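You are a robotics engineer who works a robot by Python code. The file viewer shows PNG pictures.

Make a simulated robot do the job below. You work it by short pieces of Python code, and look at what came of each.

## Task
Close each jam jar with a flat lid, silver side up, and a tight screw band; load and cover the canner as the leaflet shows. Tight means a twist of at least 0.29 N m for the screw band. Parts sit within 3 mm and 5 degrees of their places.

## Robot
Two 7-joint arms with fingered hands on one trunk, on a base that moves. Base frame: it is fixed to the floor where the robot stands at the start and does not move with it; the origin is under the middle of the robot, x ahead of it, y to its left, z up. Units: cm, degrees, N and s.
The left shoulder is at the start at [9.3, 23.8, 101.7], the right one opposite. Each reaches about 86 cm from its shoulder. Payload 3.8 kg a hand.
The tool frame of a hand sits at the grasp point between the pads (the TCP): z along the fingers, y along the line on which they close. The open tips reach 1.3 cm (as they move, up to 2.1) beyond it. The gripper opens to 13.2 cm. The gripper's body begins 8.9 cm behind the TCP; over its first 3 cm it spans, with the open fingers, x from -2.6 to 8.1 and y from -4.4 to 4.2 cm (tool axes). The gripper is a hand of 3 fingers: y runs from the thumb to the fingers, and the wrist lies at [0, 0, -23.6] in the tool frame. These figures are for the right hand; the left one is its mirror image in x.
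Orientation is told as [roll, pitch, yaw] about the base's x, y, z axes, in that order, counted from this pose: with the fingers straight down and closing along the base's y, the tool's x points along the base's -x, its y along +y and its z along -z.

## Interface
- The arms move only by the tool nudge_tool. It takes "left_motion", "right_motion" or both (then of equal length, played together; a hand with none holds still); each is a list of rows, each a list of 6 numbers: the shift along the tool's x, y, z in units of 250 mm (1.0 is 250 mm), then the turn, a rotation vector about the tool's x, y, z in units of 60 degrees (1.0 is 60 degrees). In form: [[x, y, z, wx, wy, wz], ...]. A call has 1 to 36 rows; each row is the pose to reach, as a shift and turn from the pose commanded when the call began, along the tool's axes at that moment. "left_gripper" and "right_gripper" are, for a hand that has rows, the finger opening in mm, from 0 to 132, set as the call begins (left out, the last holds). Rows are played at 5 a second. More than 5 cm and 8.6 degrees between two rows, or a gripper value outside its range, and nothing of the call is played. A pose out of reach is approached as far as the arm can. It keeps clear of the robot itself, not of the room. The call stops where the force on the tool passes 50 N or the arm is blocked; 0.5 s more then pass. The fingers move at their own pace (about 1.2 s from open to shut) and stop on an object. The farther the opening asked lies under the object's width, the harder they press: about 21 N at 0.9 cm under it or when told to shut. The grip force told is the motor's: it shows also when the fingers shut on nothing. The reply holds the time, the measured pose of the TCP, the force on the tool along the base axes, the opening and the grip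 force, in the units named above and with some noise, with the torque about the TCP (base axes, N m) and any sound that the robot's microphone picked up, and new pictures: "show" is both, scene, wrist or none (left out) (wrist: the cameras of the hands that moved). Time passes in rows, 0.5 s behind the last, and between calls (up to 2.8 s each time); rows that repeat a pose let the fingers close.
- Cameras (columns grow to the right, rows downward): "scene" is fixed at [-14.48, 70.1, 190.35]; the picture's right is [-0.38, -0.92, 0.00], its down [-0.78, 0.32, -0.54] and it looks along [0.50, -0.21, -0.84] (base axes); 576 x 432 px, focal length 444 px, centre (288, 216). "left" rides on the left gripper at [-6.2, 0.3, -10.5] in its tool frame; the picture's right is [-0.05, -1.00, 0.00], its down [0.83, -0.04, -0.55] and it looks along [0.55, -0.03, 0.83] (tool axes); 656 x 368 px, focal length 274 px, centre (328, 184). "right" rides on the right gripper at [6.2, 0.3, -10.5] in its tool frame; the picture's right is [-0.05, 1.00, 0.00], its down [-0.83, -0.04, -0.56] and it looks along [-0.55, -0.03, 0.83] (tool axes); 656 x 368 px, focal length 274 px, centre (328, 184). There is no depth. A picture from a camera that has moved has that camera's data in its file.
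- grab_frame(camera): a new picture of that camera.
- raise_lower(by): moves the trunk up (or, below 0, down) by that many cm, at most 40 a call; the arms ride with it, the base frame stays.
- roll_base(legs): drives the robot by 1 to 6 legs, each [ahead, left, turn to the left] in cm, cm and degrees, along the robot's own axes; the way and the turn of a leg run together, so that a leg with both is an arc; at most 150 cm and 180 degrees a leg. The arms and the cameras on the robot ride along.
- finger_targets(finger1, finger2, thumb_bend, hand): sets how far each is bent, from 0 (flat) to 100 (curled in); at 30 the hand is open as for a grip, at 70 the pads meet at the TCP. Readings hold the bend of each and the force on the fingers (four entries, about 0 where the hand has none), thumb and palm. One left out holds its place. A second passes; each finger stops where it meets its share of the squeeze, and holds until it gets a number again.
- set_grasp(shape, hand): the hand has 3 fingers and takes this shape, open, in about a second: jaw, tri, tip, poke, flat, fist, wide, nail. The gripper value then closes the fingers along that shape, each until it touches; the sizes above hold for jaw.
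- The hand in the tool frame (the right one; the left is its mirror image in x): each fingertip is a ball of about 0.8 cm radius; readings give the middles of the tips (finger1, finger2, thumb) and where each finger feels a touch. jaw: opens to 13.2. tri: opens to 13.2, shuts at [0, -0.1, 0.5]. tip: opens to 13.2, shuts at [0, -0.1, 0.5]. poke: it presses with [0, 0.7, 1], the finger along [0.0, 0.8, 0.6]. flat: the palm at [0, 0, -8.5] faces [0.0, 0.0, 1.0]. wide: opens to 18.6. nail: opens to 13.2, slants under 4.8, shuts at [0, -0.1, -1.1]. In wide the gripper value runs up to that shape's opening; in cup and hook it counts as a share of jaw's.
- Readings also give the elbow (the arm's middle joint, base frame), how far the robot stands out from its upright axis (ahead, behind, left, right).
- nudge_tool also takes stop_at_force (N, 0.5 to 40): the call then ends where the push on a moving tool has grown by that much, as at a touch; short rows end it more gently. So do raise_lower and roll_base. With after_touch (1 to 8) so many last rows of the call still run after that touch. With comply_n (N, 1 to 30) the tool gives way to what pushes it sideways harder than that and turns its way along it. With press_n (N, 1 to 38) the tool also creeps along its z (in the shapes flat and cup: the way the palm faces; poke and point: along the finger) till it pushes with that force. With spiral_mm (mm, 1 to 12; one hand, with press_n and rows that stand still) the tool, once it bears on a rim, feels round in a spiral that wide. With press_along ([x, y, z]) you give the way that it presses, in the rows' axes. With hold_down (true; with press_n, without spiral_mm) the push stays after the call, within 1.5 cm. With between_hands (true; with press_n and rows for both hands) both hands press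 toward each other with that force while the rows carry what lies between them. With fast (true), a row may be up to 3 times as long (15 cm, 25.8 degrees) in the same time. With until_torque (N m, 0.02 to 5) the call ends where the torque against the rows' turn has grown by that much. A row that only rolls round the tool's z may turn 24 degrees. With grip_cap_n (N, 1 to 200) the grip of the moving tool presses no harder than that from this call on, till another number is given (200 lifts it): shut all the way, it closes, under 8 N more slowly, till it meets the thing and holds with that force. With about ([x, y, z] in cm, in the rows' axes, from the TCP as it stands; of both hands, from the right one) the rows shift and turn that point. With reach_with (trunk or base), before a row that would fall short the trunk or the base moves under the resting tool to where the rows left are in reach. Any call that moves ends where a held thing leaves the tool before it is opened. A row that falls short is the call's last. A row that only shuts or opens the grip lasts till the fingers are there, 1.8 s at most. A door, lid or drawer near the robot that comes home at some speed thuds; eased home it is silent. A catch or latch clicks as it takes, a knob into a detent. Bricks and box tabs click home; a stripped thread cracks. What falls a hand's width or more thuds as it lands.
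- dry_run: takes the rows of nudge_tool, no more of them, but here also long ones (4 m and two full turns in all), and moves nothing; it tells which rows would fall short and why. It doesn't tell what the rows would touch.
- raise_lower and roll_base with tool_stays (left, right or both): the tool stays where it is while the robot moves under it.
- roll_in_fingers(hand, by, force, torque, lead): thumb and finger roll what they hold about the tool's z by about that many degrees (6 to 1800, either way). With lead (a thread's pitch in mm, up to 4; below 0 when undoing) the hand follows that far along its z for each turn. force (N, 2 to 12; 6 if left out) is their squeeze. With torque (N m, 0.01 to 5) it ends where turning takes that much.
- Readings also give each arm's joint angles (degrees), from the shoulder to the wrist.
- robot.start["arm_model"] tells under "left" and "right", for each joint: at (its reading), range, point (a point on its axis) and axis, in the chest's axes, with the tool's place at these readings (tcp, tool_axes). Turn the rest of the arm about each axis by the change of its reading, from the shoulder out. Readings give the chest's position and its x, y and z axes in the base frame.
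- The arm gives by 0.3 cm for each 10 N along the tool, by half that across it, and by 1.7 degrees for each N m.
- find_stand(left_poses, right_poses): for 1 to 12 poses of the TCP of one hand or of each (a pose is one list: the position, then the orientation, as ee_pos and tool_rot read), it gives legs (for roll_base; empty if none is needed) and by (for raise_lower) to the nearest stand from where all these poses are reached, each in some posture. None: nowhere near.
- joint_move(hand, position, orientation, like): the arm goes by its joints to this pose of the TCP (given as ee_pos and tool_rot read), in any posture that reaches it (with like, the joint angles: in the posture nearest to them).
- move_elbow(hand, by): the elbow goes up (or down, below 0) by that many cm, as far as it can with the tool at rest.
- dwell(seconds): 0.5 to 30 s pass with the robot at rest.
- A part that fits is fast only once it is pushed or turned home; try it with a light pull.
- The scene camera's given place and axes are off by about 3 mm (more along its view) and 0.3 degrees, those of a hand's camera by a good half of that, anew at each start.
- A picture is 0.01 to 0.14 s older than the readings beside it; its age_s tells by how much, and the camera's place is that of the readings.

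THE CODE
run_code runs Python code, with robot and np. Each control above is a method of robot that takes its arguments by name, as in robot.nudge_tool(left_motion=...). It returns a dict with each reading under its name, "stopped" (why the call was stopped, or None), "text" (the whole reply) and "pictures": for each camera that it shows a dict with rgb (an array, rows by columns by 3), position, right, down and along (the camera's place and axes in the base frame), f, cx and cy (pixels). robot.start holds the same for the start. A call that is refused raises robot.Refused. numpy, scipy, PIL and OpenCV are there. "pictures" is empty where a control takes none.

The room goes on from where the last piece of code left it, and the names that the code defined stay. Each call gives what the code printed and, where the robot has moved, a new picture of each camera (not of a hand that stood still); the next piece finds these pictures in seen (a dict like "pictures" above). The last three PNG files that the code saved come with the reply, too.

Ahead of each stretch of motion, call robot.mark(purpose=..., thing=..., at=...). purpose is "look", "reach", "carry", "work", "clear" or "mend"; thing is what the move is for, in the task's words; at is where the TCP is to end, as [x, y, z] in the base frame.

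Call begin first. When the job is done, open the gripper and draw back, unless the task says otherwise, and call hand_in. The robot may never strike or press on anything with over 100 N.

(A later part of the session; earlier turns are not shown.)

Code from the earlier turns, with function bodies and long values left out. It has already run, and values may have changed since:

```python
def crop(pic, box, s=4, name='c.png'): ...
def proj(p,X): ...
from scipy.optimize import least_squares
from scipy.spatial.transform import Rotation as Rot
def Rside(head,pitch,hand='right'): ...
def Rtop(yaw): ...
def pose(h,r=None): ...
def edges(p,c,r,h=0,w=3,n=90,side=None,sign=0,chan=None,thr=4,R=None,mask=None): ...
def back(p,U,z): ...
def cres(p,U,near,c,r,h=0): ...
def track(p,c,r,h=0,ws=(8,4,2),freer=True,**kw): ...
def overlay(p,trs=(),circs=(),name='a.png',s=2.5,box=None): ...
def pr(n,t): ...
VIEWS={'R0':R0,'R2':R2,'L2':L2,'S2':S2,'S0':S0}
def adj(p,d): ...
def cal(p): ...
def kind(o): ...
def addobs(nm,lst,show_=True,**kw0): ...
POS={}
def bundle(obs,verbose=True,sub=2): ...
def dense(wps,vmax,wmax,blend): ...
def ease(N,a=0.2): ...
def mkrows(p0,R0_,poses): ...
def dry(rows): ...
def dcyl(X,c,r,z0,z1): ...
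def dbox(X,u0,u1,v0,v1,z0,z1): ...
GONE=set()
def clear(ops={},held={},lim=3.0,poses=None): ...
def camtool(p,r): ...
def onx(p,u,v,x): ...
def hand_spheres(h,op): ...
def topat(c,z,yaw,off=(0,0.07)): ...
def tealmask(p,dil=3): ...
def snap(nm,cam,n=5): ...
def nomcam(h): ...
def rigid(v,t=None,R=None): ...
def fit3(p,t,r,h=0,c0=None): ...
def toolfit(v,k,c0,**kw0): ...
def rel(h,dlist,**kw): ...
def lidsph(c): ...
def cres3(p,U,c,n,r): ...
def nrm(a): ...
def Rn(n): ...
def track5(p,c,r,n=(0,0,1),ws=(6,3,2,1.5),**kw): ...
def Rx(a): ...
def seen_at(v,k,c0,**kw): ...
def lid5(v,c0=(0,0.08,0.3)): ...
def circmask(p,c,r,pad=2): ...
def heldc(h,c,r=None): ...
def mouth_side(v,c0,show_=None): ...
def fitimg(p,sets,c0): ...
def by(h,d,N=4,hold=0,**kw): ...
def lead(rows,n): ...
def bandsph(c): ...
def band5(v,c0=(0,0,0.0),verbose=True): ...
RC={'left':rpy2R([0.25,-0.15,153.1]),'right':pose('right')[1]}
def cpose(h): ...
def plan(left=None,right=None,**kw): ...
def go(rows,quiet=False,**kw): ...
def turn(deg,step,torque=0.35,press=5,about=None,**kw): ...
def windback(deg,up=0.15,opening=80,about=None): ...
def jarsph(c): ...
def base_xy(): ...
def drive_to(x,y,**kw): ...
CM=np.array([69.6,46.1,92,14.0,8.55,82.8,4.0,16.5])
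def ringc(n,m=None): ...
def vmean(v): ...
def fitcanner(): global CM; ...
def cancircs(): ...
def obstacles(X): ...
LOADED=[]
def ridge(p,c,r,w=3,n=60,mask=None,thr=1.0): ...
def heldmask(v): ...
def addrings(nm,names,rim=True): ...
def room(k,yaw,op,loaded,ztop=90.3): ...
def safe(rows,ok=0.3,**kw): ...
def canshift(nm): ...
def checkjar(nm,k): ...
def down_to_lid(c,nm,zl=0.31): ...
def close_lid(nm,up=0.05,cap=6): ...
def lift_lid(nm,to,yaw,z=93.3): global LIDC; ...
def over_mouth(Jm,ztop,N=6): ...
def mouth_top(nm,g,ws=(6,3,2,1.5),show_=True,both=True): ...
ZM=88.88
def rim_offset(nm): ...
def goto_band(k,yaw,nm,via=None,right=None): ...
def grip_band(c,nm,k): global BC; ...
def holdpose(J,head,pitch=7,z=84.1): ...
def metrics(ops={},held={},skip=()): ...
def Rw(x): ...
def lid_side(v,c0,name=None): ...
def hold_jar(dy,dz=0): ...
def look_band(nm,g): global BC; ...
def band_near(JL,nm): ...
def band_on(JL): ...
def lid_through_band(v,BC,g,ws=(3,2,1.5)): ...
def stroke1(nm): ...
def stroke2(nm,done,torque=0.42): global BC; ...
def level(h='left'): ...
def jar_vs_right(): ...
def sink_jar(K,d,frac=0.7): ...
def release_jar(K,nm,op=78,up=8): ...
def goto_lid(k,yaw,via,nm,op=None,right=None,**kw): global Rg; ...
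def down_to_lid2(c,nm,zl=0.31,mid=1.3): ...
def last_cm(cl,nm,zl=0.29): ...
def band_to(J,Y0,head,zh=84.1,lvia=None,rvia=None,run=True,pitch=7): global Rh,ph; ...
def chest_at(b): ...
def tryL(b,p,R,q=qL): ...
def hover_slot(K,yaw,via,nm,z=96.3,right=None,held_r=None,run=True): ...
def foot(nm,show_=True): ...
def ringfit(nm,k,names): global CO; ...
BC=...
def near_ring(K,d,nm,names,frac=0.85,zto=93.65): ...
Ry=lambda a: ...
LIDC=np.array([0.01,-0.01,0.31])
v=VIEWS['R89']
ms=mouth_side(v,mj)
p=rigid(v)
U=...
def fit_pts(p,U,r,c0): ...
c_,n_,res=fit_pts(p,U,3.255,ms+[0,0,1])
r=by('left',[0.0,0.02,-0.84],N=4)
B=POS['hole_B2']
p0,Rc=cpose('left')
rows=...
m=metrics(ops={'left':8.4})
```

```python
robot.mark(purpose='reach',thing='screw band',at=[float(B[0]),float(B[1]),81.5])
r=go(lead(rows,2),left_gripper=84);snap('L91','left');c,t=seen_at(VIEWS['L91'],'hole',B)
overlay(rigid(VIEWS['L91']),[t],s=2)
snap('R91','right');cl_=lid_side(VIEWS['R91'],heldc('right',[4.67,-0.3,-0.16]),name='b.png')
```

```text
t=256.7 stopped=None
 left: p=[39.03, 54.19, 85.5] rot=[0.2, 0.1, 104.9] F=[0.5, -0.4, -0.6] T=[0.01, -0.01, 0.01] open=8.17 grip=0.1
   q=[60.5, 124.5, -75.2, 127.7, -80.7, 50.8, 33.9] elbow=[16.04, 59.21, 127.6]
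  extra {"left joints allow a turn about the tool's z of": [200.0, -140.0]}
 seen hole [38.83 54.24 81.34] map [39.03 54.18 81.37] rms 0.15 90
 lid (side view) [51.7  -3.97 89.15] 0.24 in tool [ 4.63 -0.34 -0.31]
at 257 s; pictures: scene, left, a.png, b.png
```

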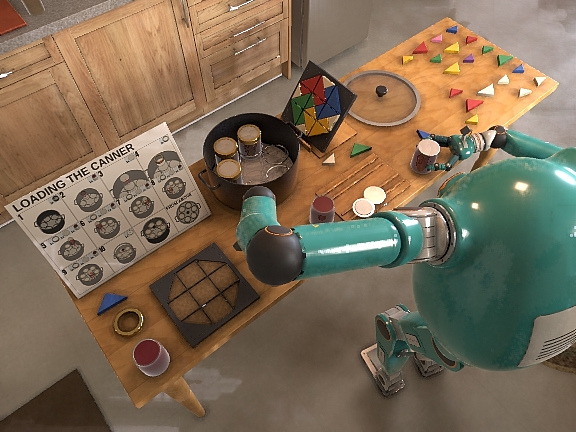

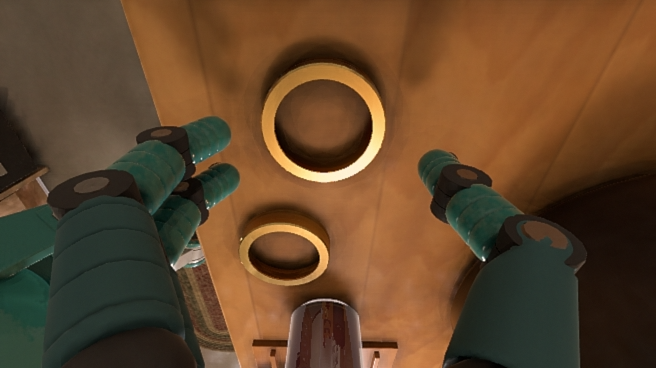

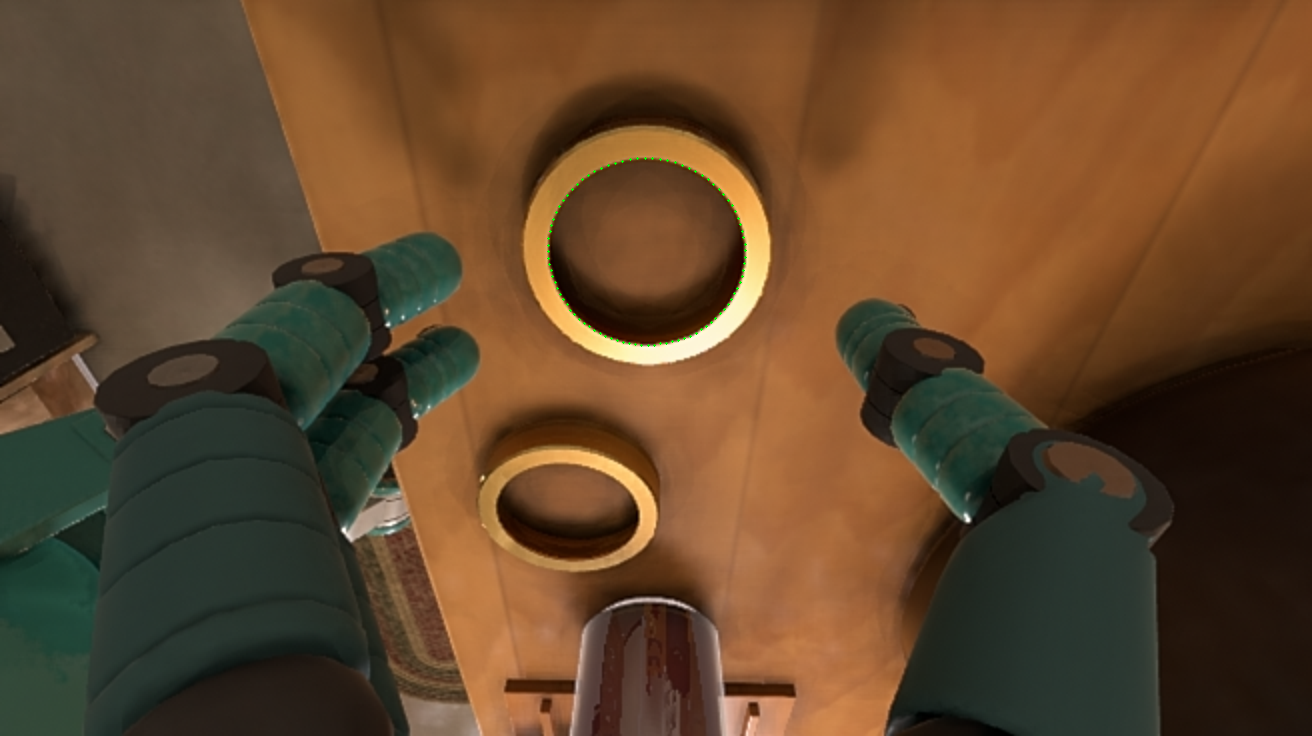

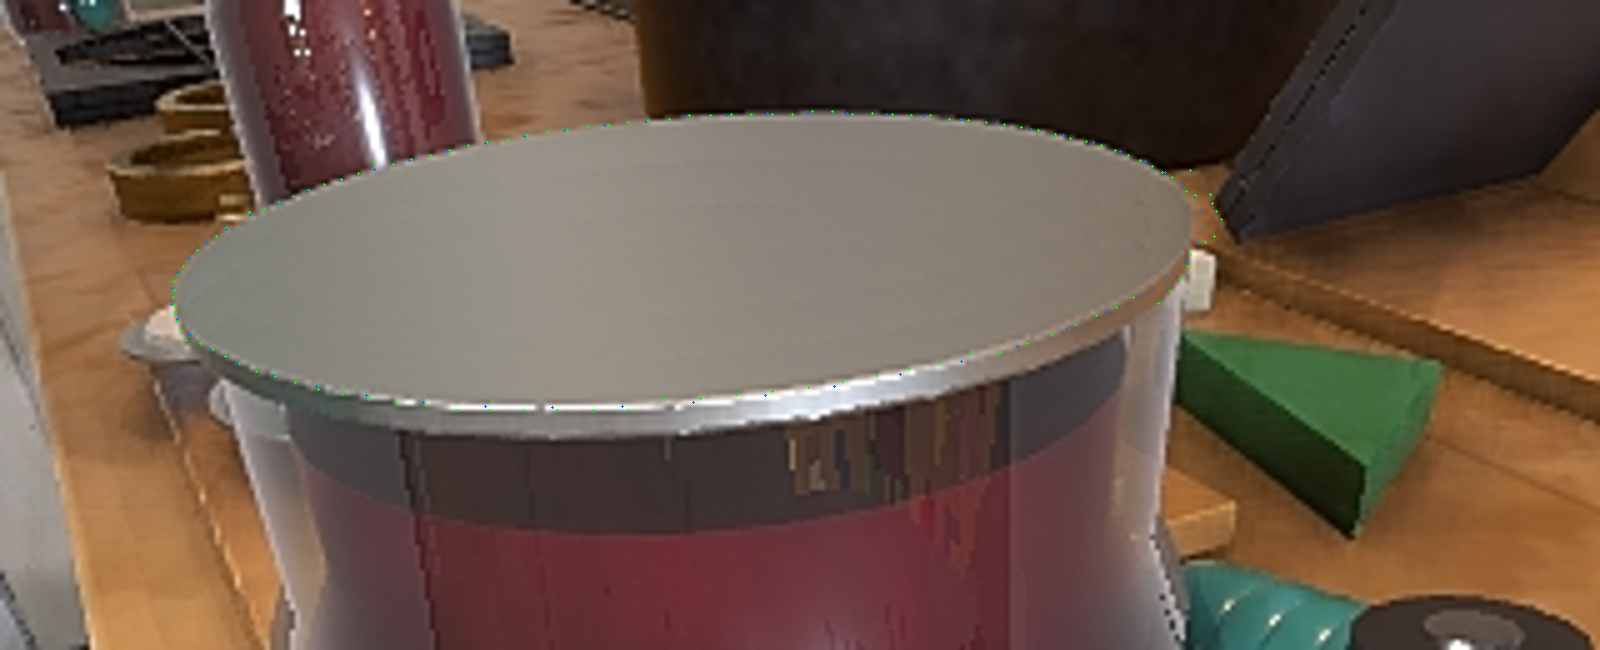

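```python
c[2]=81.38
t=grip_band(c,'L92','B2');print(BC)
```

```text
clear left {'table': (0.1, 6), 'B2': (0.2, 6)}
 hands apart 54.7 6
t=258.3 stopped=None
 left: p=[38.84, 54.17, 81.41] rot=[0.2, 0.1, 104.9] F=[-0.3, -0.8, 0.3] T=[0.01, 0.01, 0.0] open=8.17 grip=0.0
   q=[56.8, 119.7, -77.5, 126.0, -86.8, 45.9, 37.5] elbow=[18.14, 59.83, 125.84]
  extra {"left joints allow a turn about the tool's z of": [210.0, -130.0]}
[0.0, 0.0, 0.0, 0.0, 0.0, 0.1]
t=259.5 stopped=None
 left: p=[38.84, 54.18, 81.43] rot=[0.2, 0.1, 104.9] F=[-0.3, 0.9, -1.0] T=[0.0, 0.0, 0.0] open=6.31 grip=20.7
   q=[56.9, 119.7, -77.5, 126.0, -86.8, 45.9, 37.5] elbow=[18.14, 59.83, 125.84]
  extra {'left_mean force': [0.11, -0.22, 0.2], 'left_touch': [[-1.0, 3.37, 0.4], [0.99, 3.38, 0.46], [-0.09, -3.64, 0.44]], 'right_mean force': [0.25, -0.31, -0.81], "left joints allow a turn about the tool's z of": [210.0, -130.0]}
[[-1.2, 3.91, 0.5], [1.15, 3.88, 0.51], [0.05, -4.2, 0.41]] [9.9, 9.9, 0.0, 0.0, 19.0, 0.1]
 band in tool [ 0.05 -0.09  0.07] tilt deg [-0.1   0.28] 90 0.16 | level fit [ 0.05 -0.09  0.07] 0.18
[ 0.05 -0.09  0.07]
at 260 s; pictures: scene, left
```

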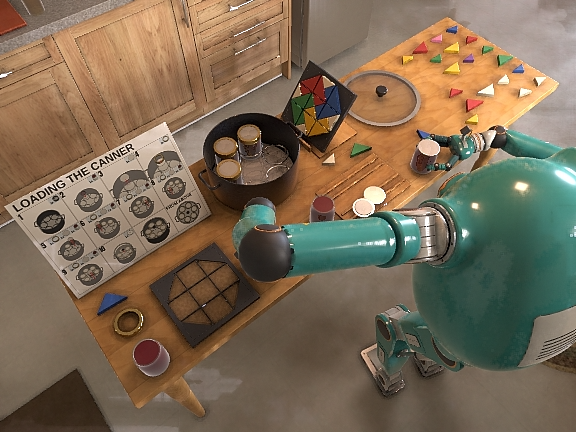

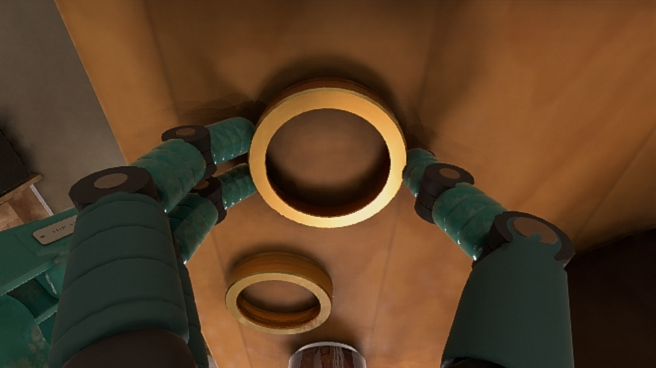

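```python
Jm=np.array([51.64,-4.03,ZM]);p0,Rc=cpose('left')
rows=plan(left=[(p0+[0.8,-0.5,8.5],Rc),(np.array([45.5,46,95.5]),Rtop(108)),(np.array([50.5,28,95.2]),Rtop(125)),(np.array([51.5,2,94]),Rtop(156)),topat(Jm,92.2,160,BC[:2])],blend=1.2,vmax=3.8)
ok=safe(rows,held={'left':bandsph(BC)});m=metrics(held={'left':bandsph(BC)});print(len(rows['left_motion']),{k[1]:round(float(v),1) for k,v in m.items() if v<4 or k[1]=='wrist'})
if ok and min(v for k,v in m.items() if k[1] not in('wrist','table'))>1.2:
    robot.mark(purpose='carry',thing='screw band',at=[51.6,-4.0,90.0])
    r=go(rows);JL=look_band('L93',Jm)
```

```text
clear left {'table': (1.0, 1), 'J6': (1.4, 22)}
 hands apart 2.0 22
22 {'table': 1.0, 'tray': 3.6, 'canner': 4.0, 'J6': 1.4, 'B3': 3.8, 'wrist': 32.6}
t=264.3 stopped=None
 left: p=[51.73, -4.05, 92.13] rot=[0.0, -0.1, 160.0] F=[0.6, -0.2, 0.3] T=[-0.02, 0.0, 0.02] open=6.25 grip=21.3
   q=[105.6, 19.8, -68.0, 91.3, -93.0, 95.6, 162.7] elbow=[50.3, 25.66, 113.33]
  extra {'left_touch': [[-1.02, 3.4, 0.54], [1.01, 3.28, 0.5], [-0.18, -3.59, 0.44]], "left joints allow a turn about the tool's z of": [330.0, -10.0]}
 band in tool [ 0.04 -0.13  0.04] tilt deg [-0.26  0.48] 88 0.17 | level fit [ 0.03 -0.13  0.03] 0.21
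 lid on jar (array([51.53, -4.01, 89.08]), 3.255, 49, 0.29)
 lid-band [-0.28 -0.07 -3.01]
at 264 s; pictures: scene, left, a.png
```

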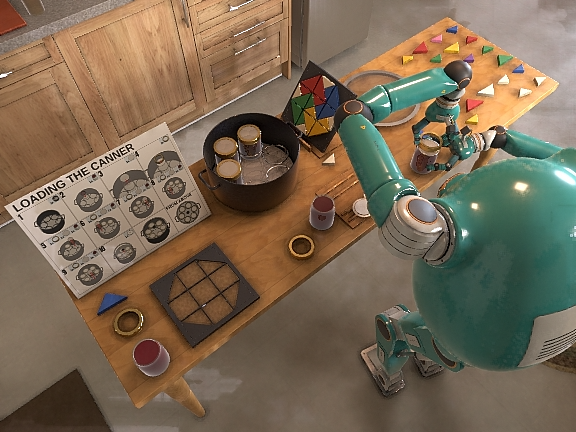

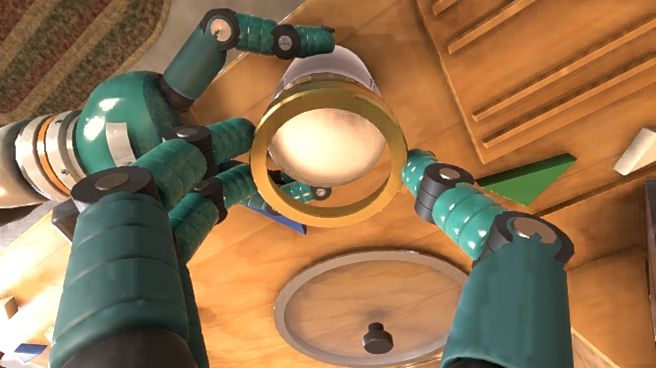

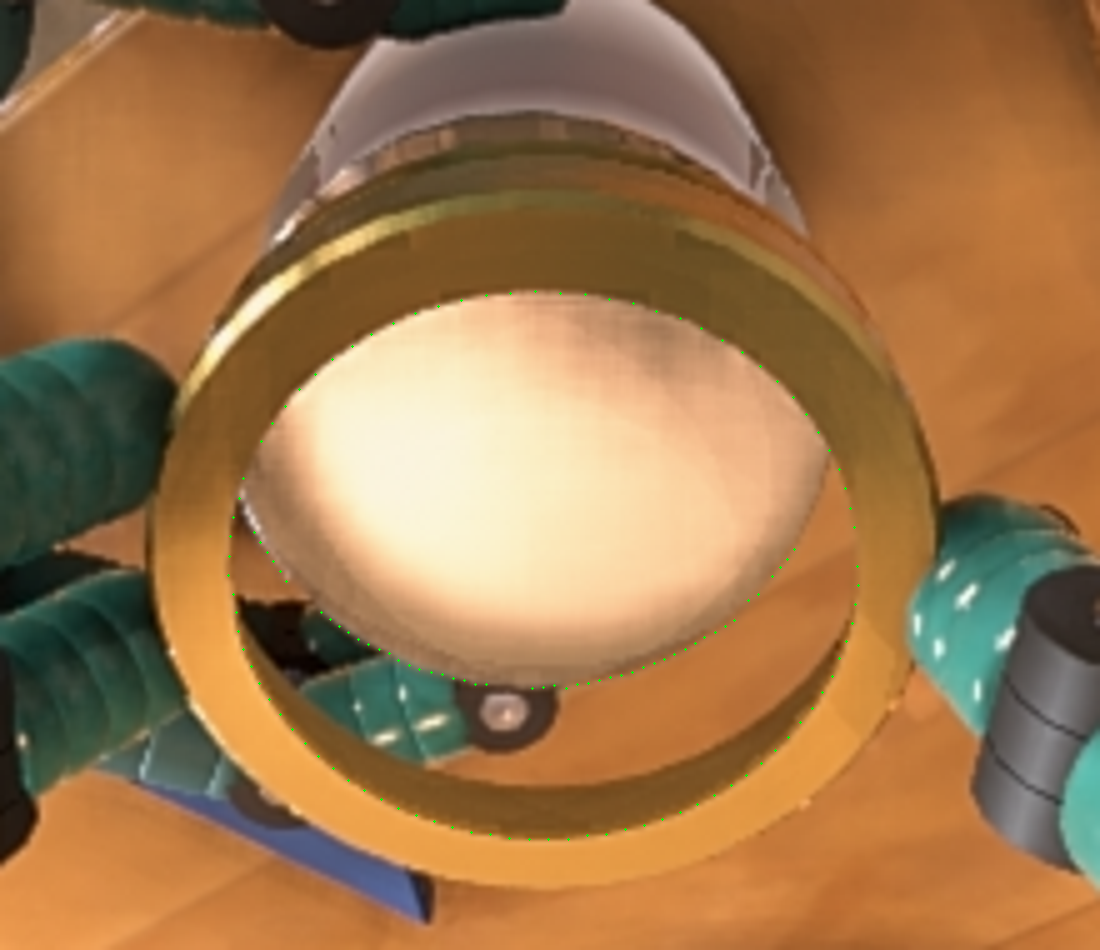

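```python
def lid_both(nm,g):
    v=VIEWS[nm];p=rigid(v);rd=v['rd']
    top=circmask(p,heldc('left',BC,rd),3.62,1)|circmask(p,heldc('left',BC+[0,0,1.5],rd),3.65,1)
    hole=circmask(p,heldc('left',BC,rd),2.62,0)&circmask(p,heldc('left',BC+[0,0,1.5],rd),3.28,0)
    c=np.r_[g[:2],89.08]
    for w in(3,2,1.5):
        Uf=edges(p,c,3.255,0,w,n=150,mask=~hole,thr=4)[0];Un=edges(p,c-[0,0,.15],3.255,0,w,n=150,mask=top|tealmask(p),thr=4,chan=(-.5,0,1),sign=1)[0]
        Un=Un[Un[:,1]<100]
        c,e=fitimg(p,[(Uf,3.255,0),(Un,3.255,-.15)],c)
    print(' lid both',c,e,len(Uf),len(Un),'lid-band',c-heldc('left',BC,rd));overlay(p,[dict(U=Uf),dict(U=Un)],box=(220,50,440,240),s=5);return c
c=lid_both('L93',JL)
```

```text
 lid both [51.57 -4.03 89.02] 0.1844448769042309 61 21 lid-band [-0.24 -0.09 -3.07]
at 264 s; pictures: a.png
```

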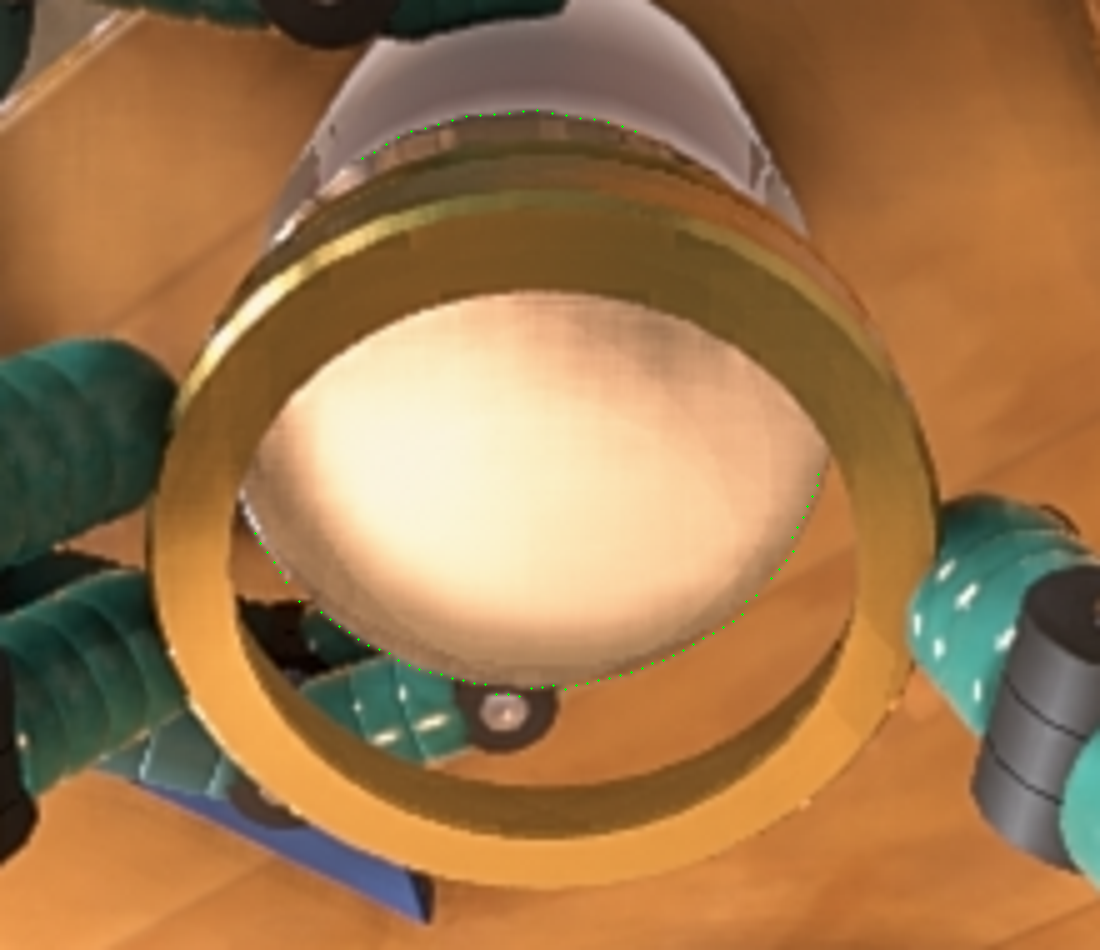

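```python
JL=band_near(c,'L94');snap('R94','right');crop(VIEWS['R94'],(170,0,490,130),s=5,name='b.png')
```

```text
[51.43, -4.15, 90.87] [0.1, -0.1, 159.9] [0.1, 0.9, -0.2] [8.6, 9.6, 0.0, 0.1, 17.8, 0.0]
 band in tool [ 0.05 -0.13  0.06] tilt deg [-0.36  0.43] 84 0.2 | level fit [ 0.04 -0.13  0.04] 0.23
 lid on jar (array([51.55, -4.01, 89.08]), 3.255, 51, 0.23)
 lid-band [ 0.03  0.04 -1.73]
at 265 s; pictures: scene, left, a.png, b.png
```

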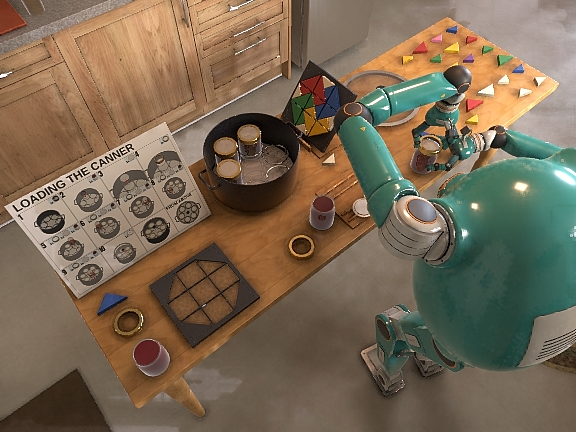

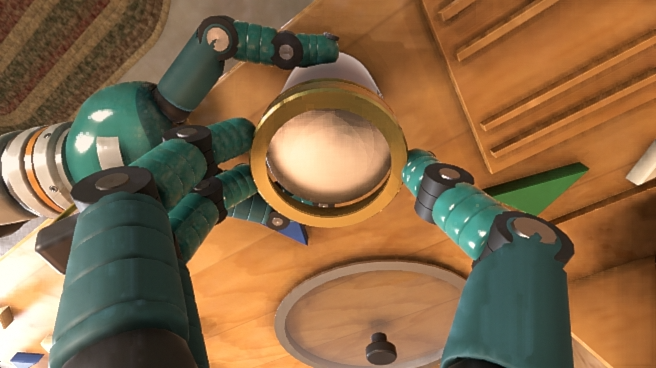

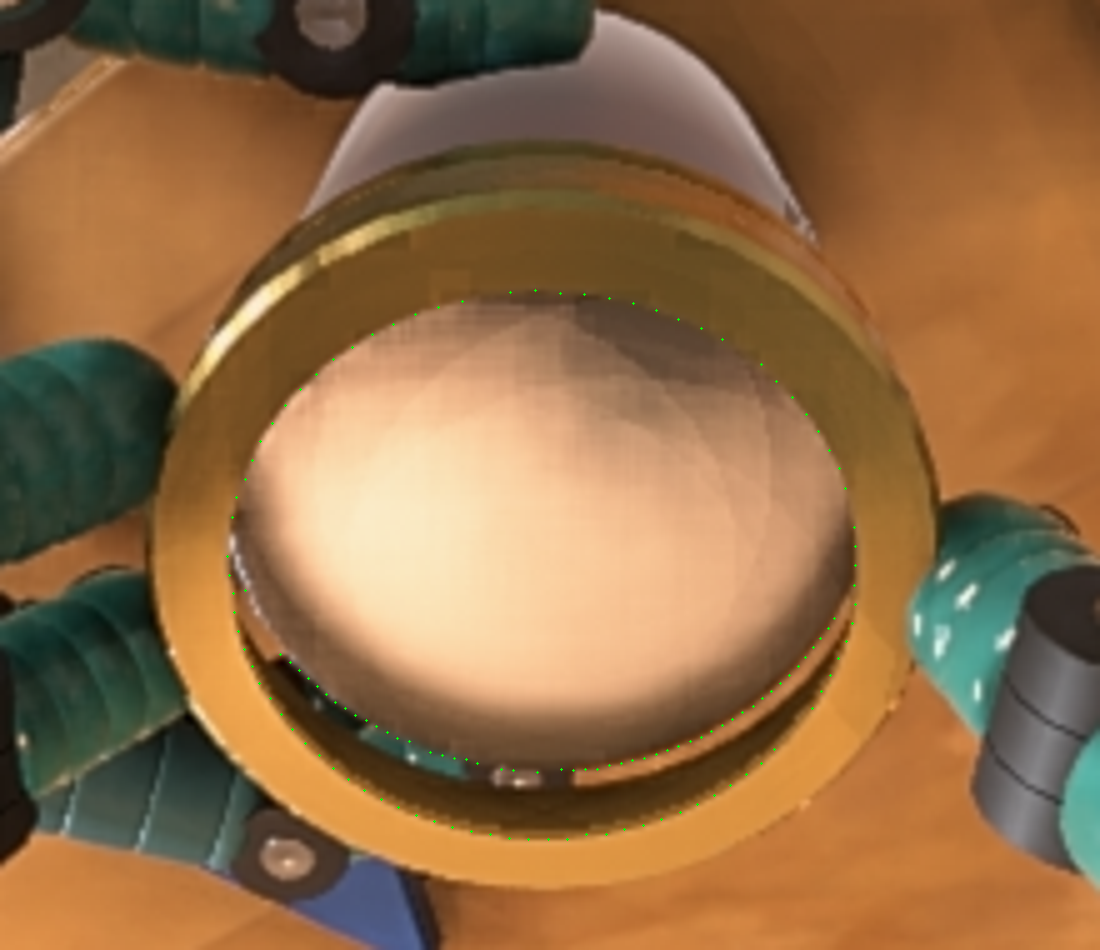

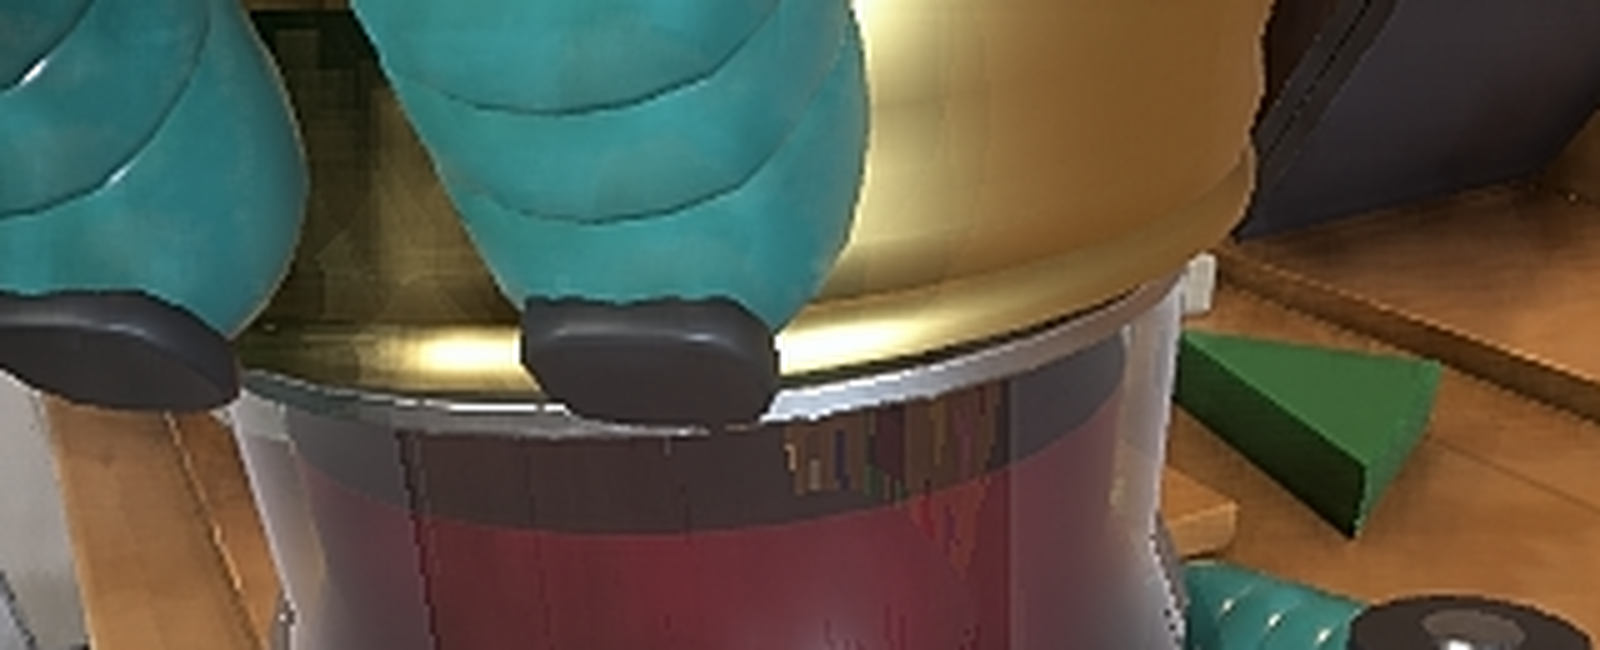

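```python
r=band_on(0.5*(JL+heldc('left',BC)));snap('L95','left');c3,n,t=band5(VIEWS['L95'],BC)
```

```text
t=267.6 stopped=stopped in row 8 (left hand): the force on the tool changed by as much as was asked; the commanded pose now lies on the row's line, as far along as the tool got
 left: p=[51.46, -4.09, 89.99] rot=[0.3, -0.1, 160.0] F=[-0.8, 1.0, 1.8] T=[-0.02, 0.06, 0.01] open=6.24 grip=20.5
   q=[103.8, 19.4, -69.5, 91.7, -94.9, 93.9, 162.9] elbow=[49.95, 26.01, 111.88]
  extra {'left_touch': [[-0.97, 3.37, 0.53], [1.05, 3.36, 0.51], [-0.18, -3.57, 0.36]], "left joints allow a turn about the tool's z of": [330.0, -10.0], 'stopped in row 8 (left hand)': "the force on the tool changed by as much as was asked; the commanded pose now lies on the row's line, as far along as the tool got"}
band top [51.55 -3.99 89.93]
 band in tool [ 0.04 -0.15  0.04] tilt deg [-0.31  0.29] 84 0.22 | level fit [ 0.03 -0.15  0.03] 0.24
at 268 s; pictures: scene, left
```

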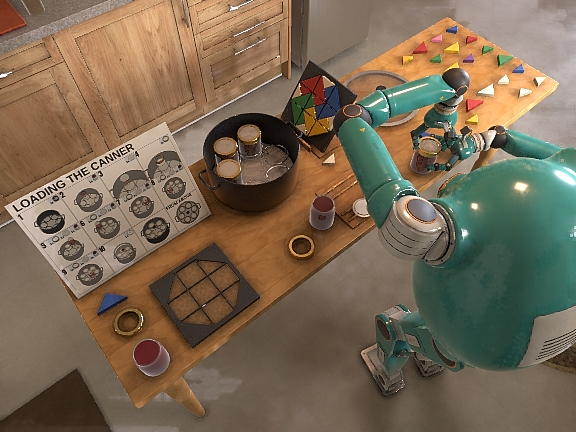

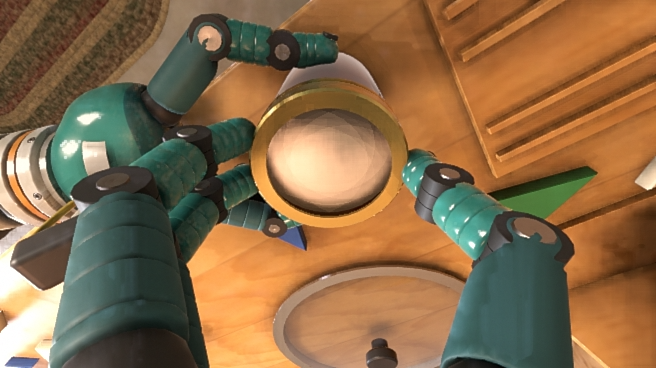

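```python
BC=np.array([0.03,-0.14,0.03])
robot.mark(purpose='work',thing='screw band',at=[51.5,-4.0,89.2])
r,d1=stroke1('L96')
```

```text
t=272.3 stopped=None
 left: p=[51.5, -4.23, 89.58] rot=[0.2, 0.2, -166.0] F=[0.0, 0.5, 4.6] T=[-0.05, -0.02, 0.08] open=6.23 grip=21.1
   q=[107.5, 20.6, -75.1, 91.9, -91.5, 88.5, -162.4] elbow=[50.32, 25.76, 113.91]
  extra {'left_touch': [[-1.08, 3.4, 0.45], [0.95, 3.37, 0.59], [-0.15, -3.75, 0.39]], "left joints allow a turn about the tool's z of": [10.0, -340.0]}
t=272.3 stopped=None
 right: p=[51.99, -4.25, 84.54] rot=[0.1, 83.0, -99.2] F=[-0.9, 1.1, -4.6] T=[0.0, -0.02, -0.03] open=6.26 grip=18.0
   q=[20.9, 51.4, -21.7, 106.8, 130.7, -47.6, 0.8] elbow=[22.54, -41.49, 91.75]
 turned 325.3 sank 0.41 [10.3, 10.5, 0.0, 0.0, 20.0, 0.1] [8.7, 9.3, 0.0, 0.0, 18.2, 0.1]
 band in tool [ 0.   -0.16 -0.03] tilt deg [0.28 0.43] 88 0.16 | level fit [ 0.01 -0.16 -0.02] 0.2
band top [51.47 -4.07 89.6 ]
at 272 s; pictures: scene, left
```

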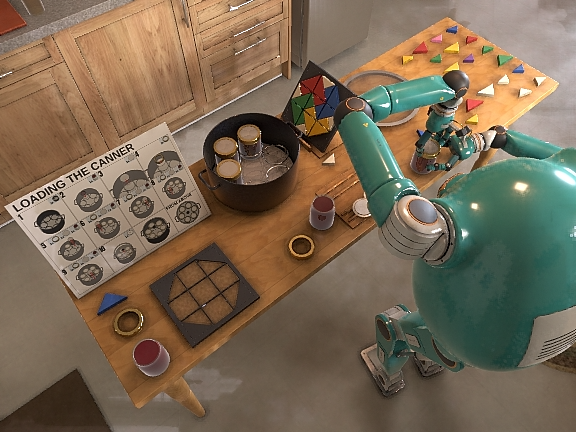

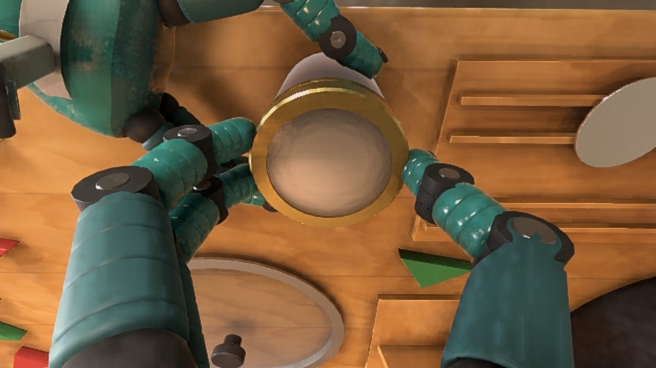

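```python
r=stroke2('L97',d1)
snap('L98','left');c3,n,t=band5(VIEWS['L98'],BC);print('band top',heldc('left',c3))
snap('R98','right');crop(VIEWS['R98'],(170,0,490,130),s=5,name='b.png')
```

```text
t=276.7 stopped=None
 left: p=[51.4, -4.1, 89.39] rot=[-0.1, -0.1, 158.8] F=[0.2, 0.1, 0.8] T=[0.01, -0.01, -0.05] open=7.86 grip=0.1
   q=[104.1, 19.3, -70.9, 91.6, -94.7, 92.9, 161.9] elbow=[50.42, 25.89, 111.97]
  extra {"left joints allow a turn about the tool's z of": [330.0, -10.0]}
 band in tool [ 0.06 -0.19 -0.04] tilt deg [-0.05  0.01] 86 0.19 | level fit [ 0.06 -0.19 -0.05] 0.19
 regrip shift [ 0.15 -0.08  0.07]
[0.0, 2.0, 0.5] [4.4, 4.3, 0.0, 0.0, 10.2, 0.0]
t=283.2 stopped=stopped in row 23 (left hand): the torque grew by the amount asked; the commanded pose is now the measured one
 left: p=[51.45, -3.98, 89.09] rot=[-0.2, -0.1, 19.5] F=[0.8, -1.2, 1.5] T=[0.04, 0.01, 0.22] open=6.3 grip=20.9
   q=[106.0, 20.4, -73.8, 92.1, -92.8, 89.7, 22.8] elbow=[50.36, 25.86, 112.67]
  extra {'left_touch': [[-0.98, 3.35, 0.48], [1.14, 3.44, 0.53], [0.12, -3.45, 0.41]], "left joints allow a turn about the tool's z of": [190.0, -150.0], 'stopped in row 23 (left hand)': 'the torque grew by the amount asked; the commanded pose is now the measured one'}
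t=283.2 stopped=stopped in row 23 (left hand): the torque grew by the amount asked; the commanded pose is now the measured one
 right: p=[52.06, -4.33, 84.47] rot=[1.5, 82.9, -98.8] F=[-1.7, 0.1, -3.5] T=[-0.04, -0.01, -0.22] open=6.31 grip=19.6
   q=[20.2, 51.5, -21.5, 107.8, 130.2, -46.1, 1.1] elbow=[22.26, -41.94, 91.32]
 turned 138.6 total 464.49999999999994
 band in tool [-0.04 -0.03 -0.06] tilt deg [0.54 2.14] 82 0.29 | level fit [-0.04 -0.04 -0.09] 0.76
band top [51.5  -4.   89.18]
at 283 s; pictures: scene, left, b.png
```

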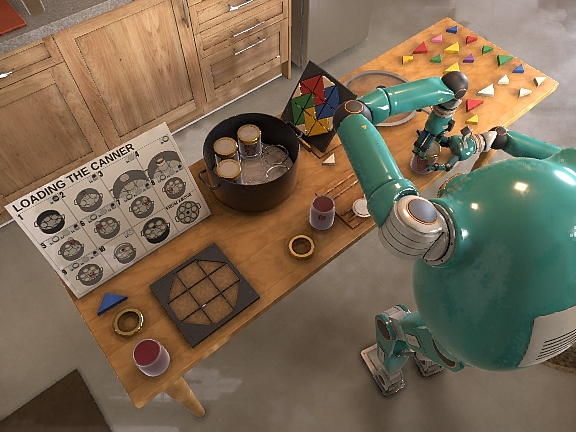

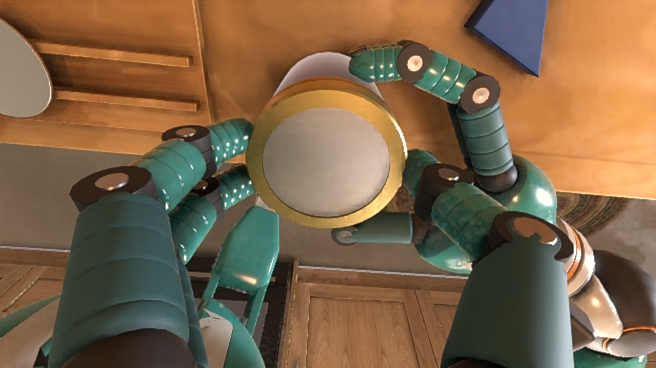

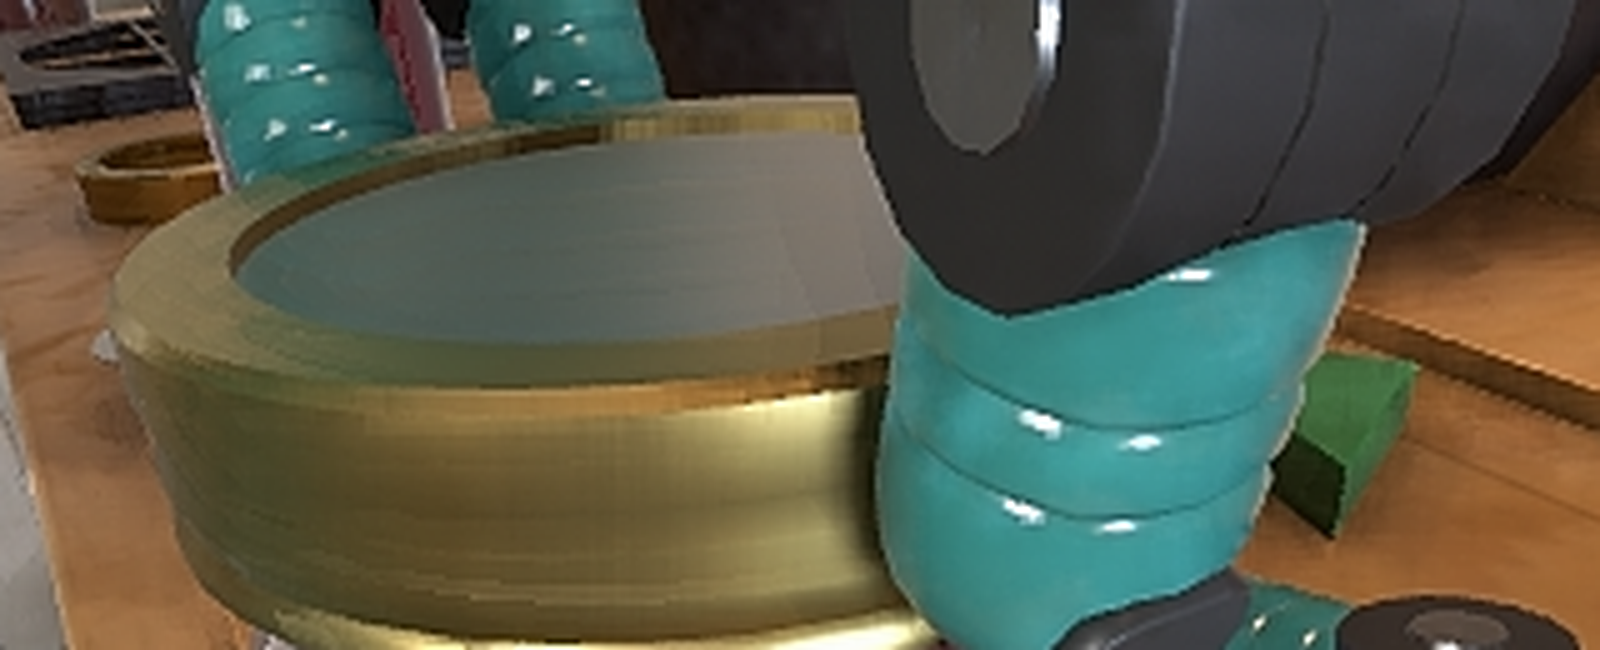

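```python
BC=np.array([-0.05,-0.04,-0.03])
level();RC['right']=pose('right')[1];GONE.add('J6')
for y in(80,88,96,104,111): print(y,np.round(room('R',y,7.8,LOADED),2))
pl,Rl=cpose('left');pr_,Rr=cpose('right');cR_=ringc('R')
left=[(pl+[0,0,7.5],Rl),(np.array([56,15,104.8]),Rtop(55)),(np.array([64,33,105]),Rtop(88)),(np.r_[cR_[:2]+[-1.6,-0.6],104.6],Rtop(95)),topat(cR_,101.0,96,BC[:2]),topat(cR_,96.3,96,BC[:2])]
right=[(pr_-5.5*Rr[:,2]+[0,0,0.3],Rr),(np.r_[base_xy()+[34,-19],95.5],Rside(85,3))]
rows=plan(left=left,right=right,vmax=2.6,blend=1.0)
print(safe(rows,ops={'right':10.2},held={'left':jarsph(BC)}),len(rows['left_motion']));jar_vs_right()
print({k:round(float(v),1) for k,v in metrics(ops={'right':10.2},held={'left':jarsph(BC)}).items() if v<3 or k[1]=='wrist'})
for (a,_),(b,_) in zip(plan.poses['left'],plan.poses['right']): print(a,b)
```

```text
80 [0.54 2.8 ]
88 [1.02 2.15]
96 [1.56 1.51]
104 [1.28 0.91]
111 [0.75 0.44]
 clear left {'table': (0.7, 1), 'canner': (1.5, 26), 'in_BR': (1.4, 28)}
 clear right {'table': (2.4, 1)}
 hands apart 0.9 1
True 30
 jar to right hand 0.7
{('left', 'table'): 0.7, ('left', 'canner'): 1.5, ('left', 'in_BR'): 1.4, ('left', 'wrist'): 44.2, ('right', 'table'): 2.4, ('right', 'wrist'): 37.4, 'apart': 0.9}
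[51.45 -3.98 89.89] [52.02 -4.54 84.51]
[51.45 -3.98 91.01] [51.97 -4.83 84.56]
[51.45 -3.98 92.37] [51.9  -5.19 84.63]
[51.45 -3.98 94.14] [51.82 -5.65 84.71]
[51.55 -3.55 95.93] [51.72 -6.2  84.81]
[51.88 -2.19 97.32] [51.61 -6.8  84.92]
[52.4  -0.   98.31] [51.49 -7.45 85.04]
[52.95  2.3  99.3 ] [51.35 -8.06 85.22]
[ 53.49   4.52 100.27] [51.18 -8.59 85.46]
[ 54.02   6.75 101.23] [51.   -9.06 85.75]
[ 54.57   9.05 102.23] [50.78 -9.49 86.11]
[ 55.11  11.27 103.19] [50.55 -9.84 86.52]
[ 55.68  13.57 104.15] [ 50.28 -10.14  87.01]
[ 56.42  15.82 104.7 ] [ 50.   -10.37  87.54]
[ 57.37  18.08 104.83] [ 49.71 -10.55  88.11]
[ 58.41  20.43 104.86] [ 49.4  -10.74  88.7 ]
[ 59.42  22.7  104.89] [ 49.1  -10.92  89.27]
[ 60.43  24.97 104.91] [ 48.81 -11.11  89.84]
[ 61.47  27.31 104.94] [ 48.5  -11.3   90.44]
[ 62.48  29.58 104.96] [ 48.21 -11.48  91.01]
[ 63.59  31.87 104.98] [ 47.9  -11.67  91.6 ]
[ 65.06  33.79 104.92] [ 47.6  -11.85  92.17]
[ 66.91  35.42 104.79] [ 47.31 -12.04  92.75]
[ 68.75  36.88 104.35] [ 47.   -12.23  93.34]
[ 70.02  37.68 103.05] [ 46.72 -12.4   93.87]
[ 70.66  37.94 101.27] [ 46.48 -12.55  94.34]
[70.93 38.03 99.57] [ 46.27 -12.68  94.74]
[70.99 38.05 98.14] [ 46.1  -12.78  95.07]
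[70.99 38.05 97.1 ] [ 45.98 -12.86  95.32]
[70.99 38.05 96.3 ] [ 45.88 -12.92  95.5 ]
at 283 s; pictures: scene
```

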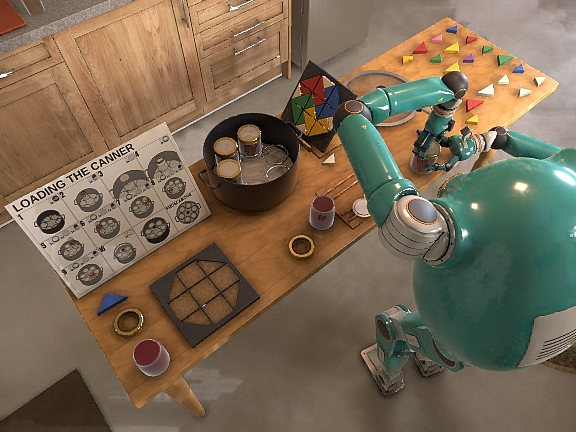

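```python
robot.mark(purpose='carry',thing='closed jam jar',at=[71.0,38.1,90.2])
r=go(lead(rows,2),right_gripper=102)
snap('L99','left',8);band5(VIEWS['L99'],BC);fc,tf=foot('L99');rc,trs=ringfit('L99','R',['R','FR','FL']);print(rc-fc)
overlay(rigid(VIEWS['L99']),[tf],[(ringc(k)+rc-ringc('R'),CM[6]) for k in('R','FR','FL')]+[(fc,3.55)],box=(140,0,470,150),s=4.5)
```

```text
t=291.5 stopped=None
 left: p=[71.53, 37.94, 96.39] rot=[0.1, 0.1, 95.2] F=[0.3, -1.0, -4.4] T=[0.0, 0.01, 0.0] open=6.21 grip=21.7
   q=[100.8, 64.5, -71.0, 69.4, -84.7, 93.6, 32.7] elbow=[43.62, 48.96, 117.71]
 right: p=[45.85, -12.98, 95.46] rot=[-2.0, 87.0, -96.5] F=[0.7, -0.8, -0.1] T=[-0.04, 0.02, -0.02] open=10.16 grip=0.1
   q=[4.8, 61.0, 3.0, 117.7, 144.3, -61.3, 4.4] elbow=[15.6, -46.34, 96.64]
  extra {'left_touch': [[-1.0, 3.35, 0.5], [1.07, 3.35, 0.44], [0.12, -3.44, 0.42]], "left joints allow a turn about the tool's z of": [200.0, -140.0], "right joints allow a turn about the tool's z of": [180.0, -210.0]}
 band in tool [ 0.04 -0.05  0.09] tilt deg [0.41 0.46] 90 0.18 | level fit [ 0.05 -0.05  0.11] 0.23
 foot [71.64 37.86 87.82] 62 0.25 in tool [ 0.07 -0.12  8.57]
 rings [('R', 15), ('FR', 44)] shift [0.03 0.09] rms 0.99
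[-0.59  0.33 -3.9 ]
at 292 s; pictures: scene, right, left, a.png
```

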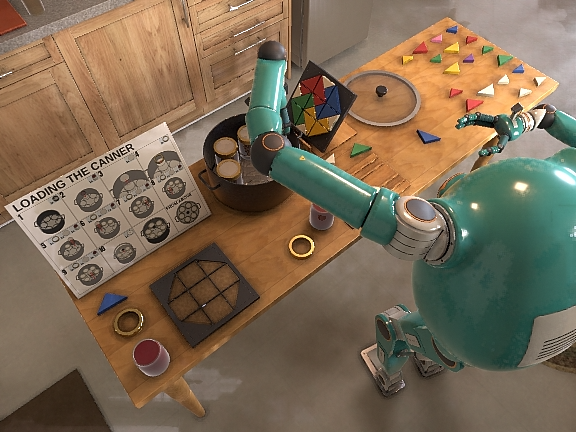

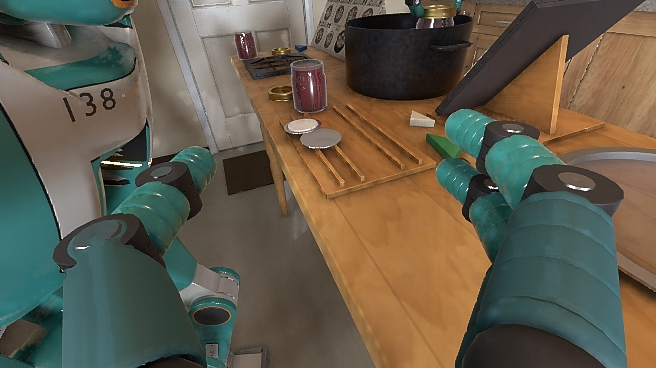

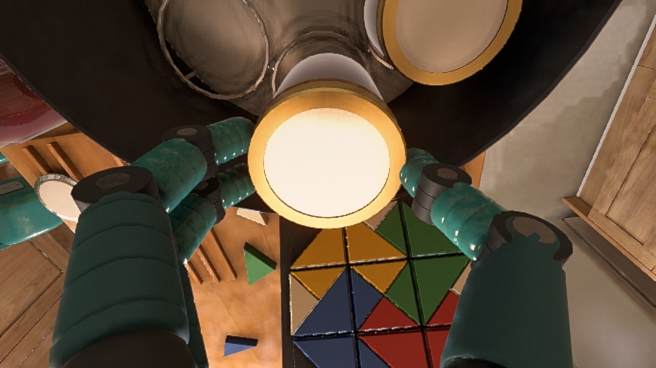

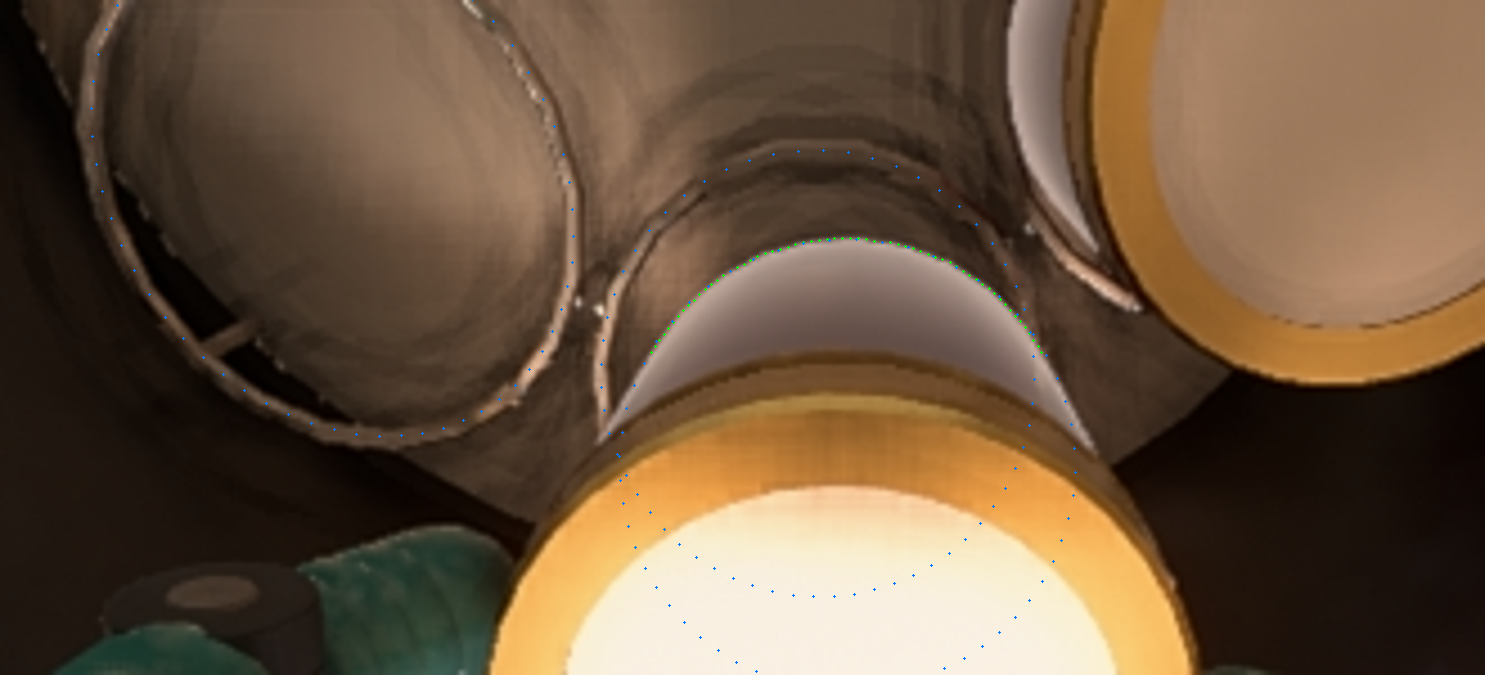

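```python
BC=np.array([0.04,-0.05,0.09])
d=near_ring('R',rc-fc,'L100',['R','FR'],frac=0.9)
```

```text
[71.02, 38.25, 93.65] [0.1, 0.1, 95.2] [0.7, -0.3, -5.2] None
 band in tool [ 0.04 -0.05  0.09] tilt deg [0.48 0.47] 90 0.19 | level fit [ 0.05 -0.05  0.12] 0.25
 foot [71.13 38.17 84.96] 62 0.2 in tool [ 0.08 -0.11  8.69]
 rings [('FR', 41)] shift [0.01 0.18] rms 1.52
ring-foot [-0.1   0.12 -1.04]
at 293 s; pictures: scene, left, a.png
```

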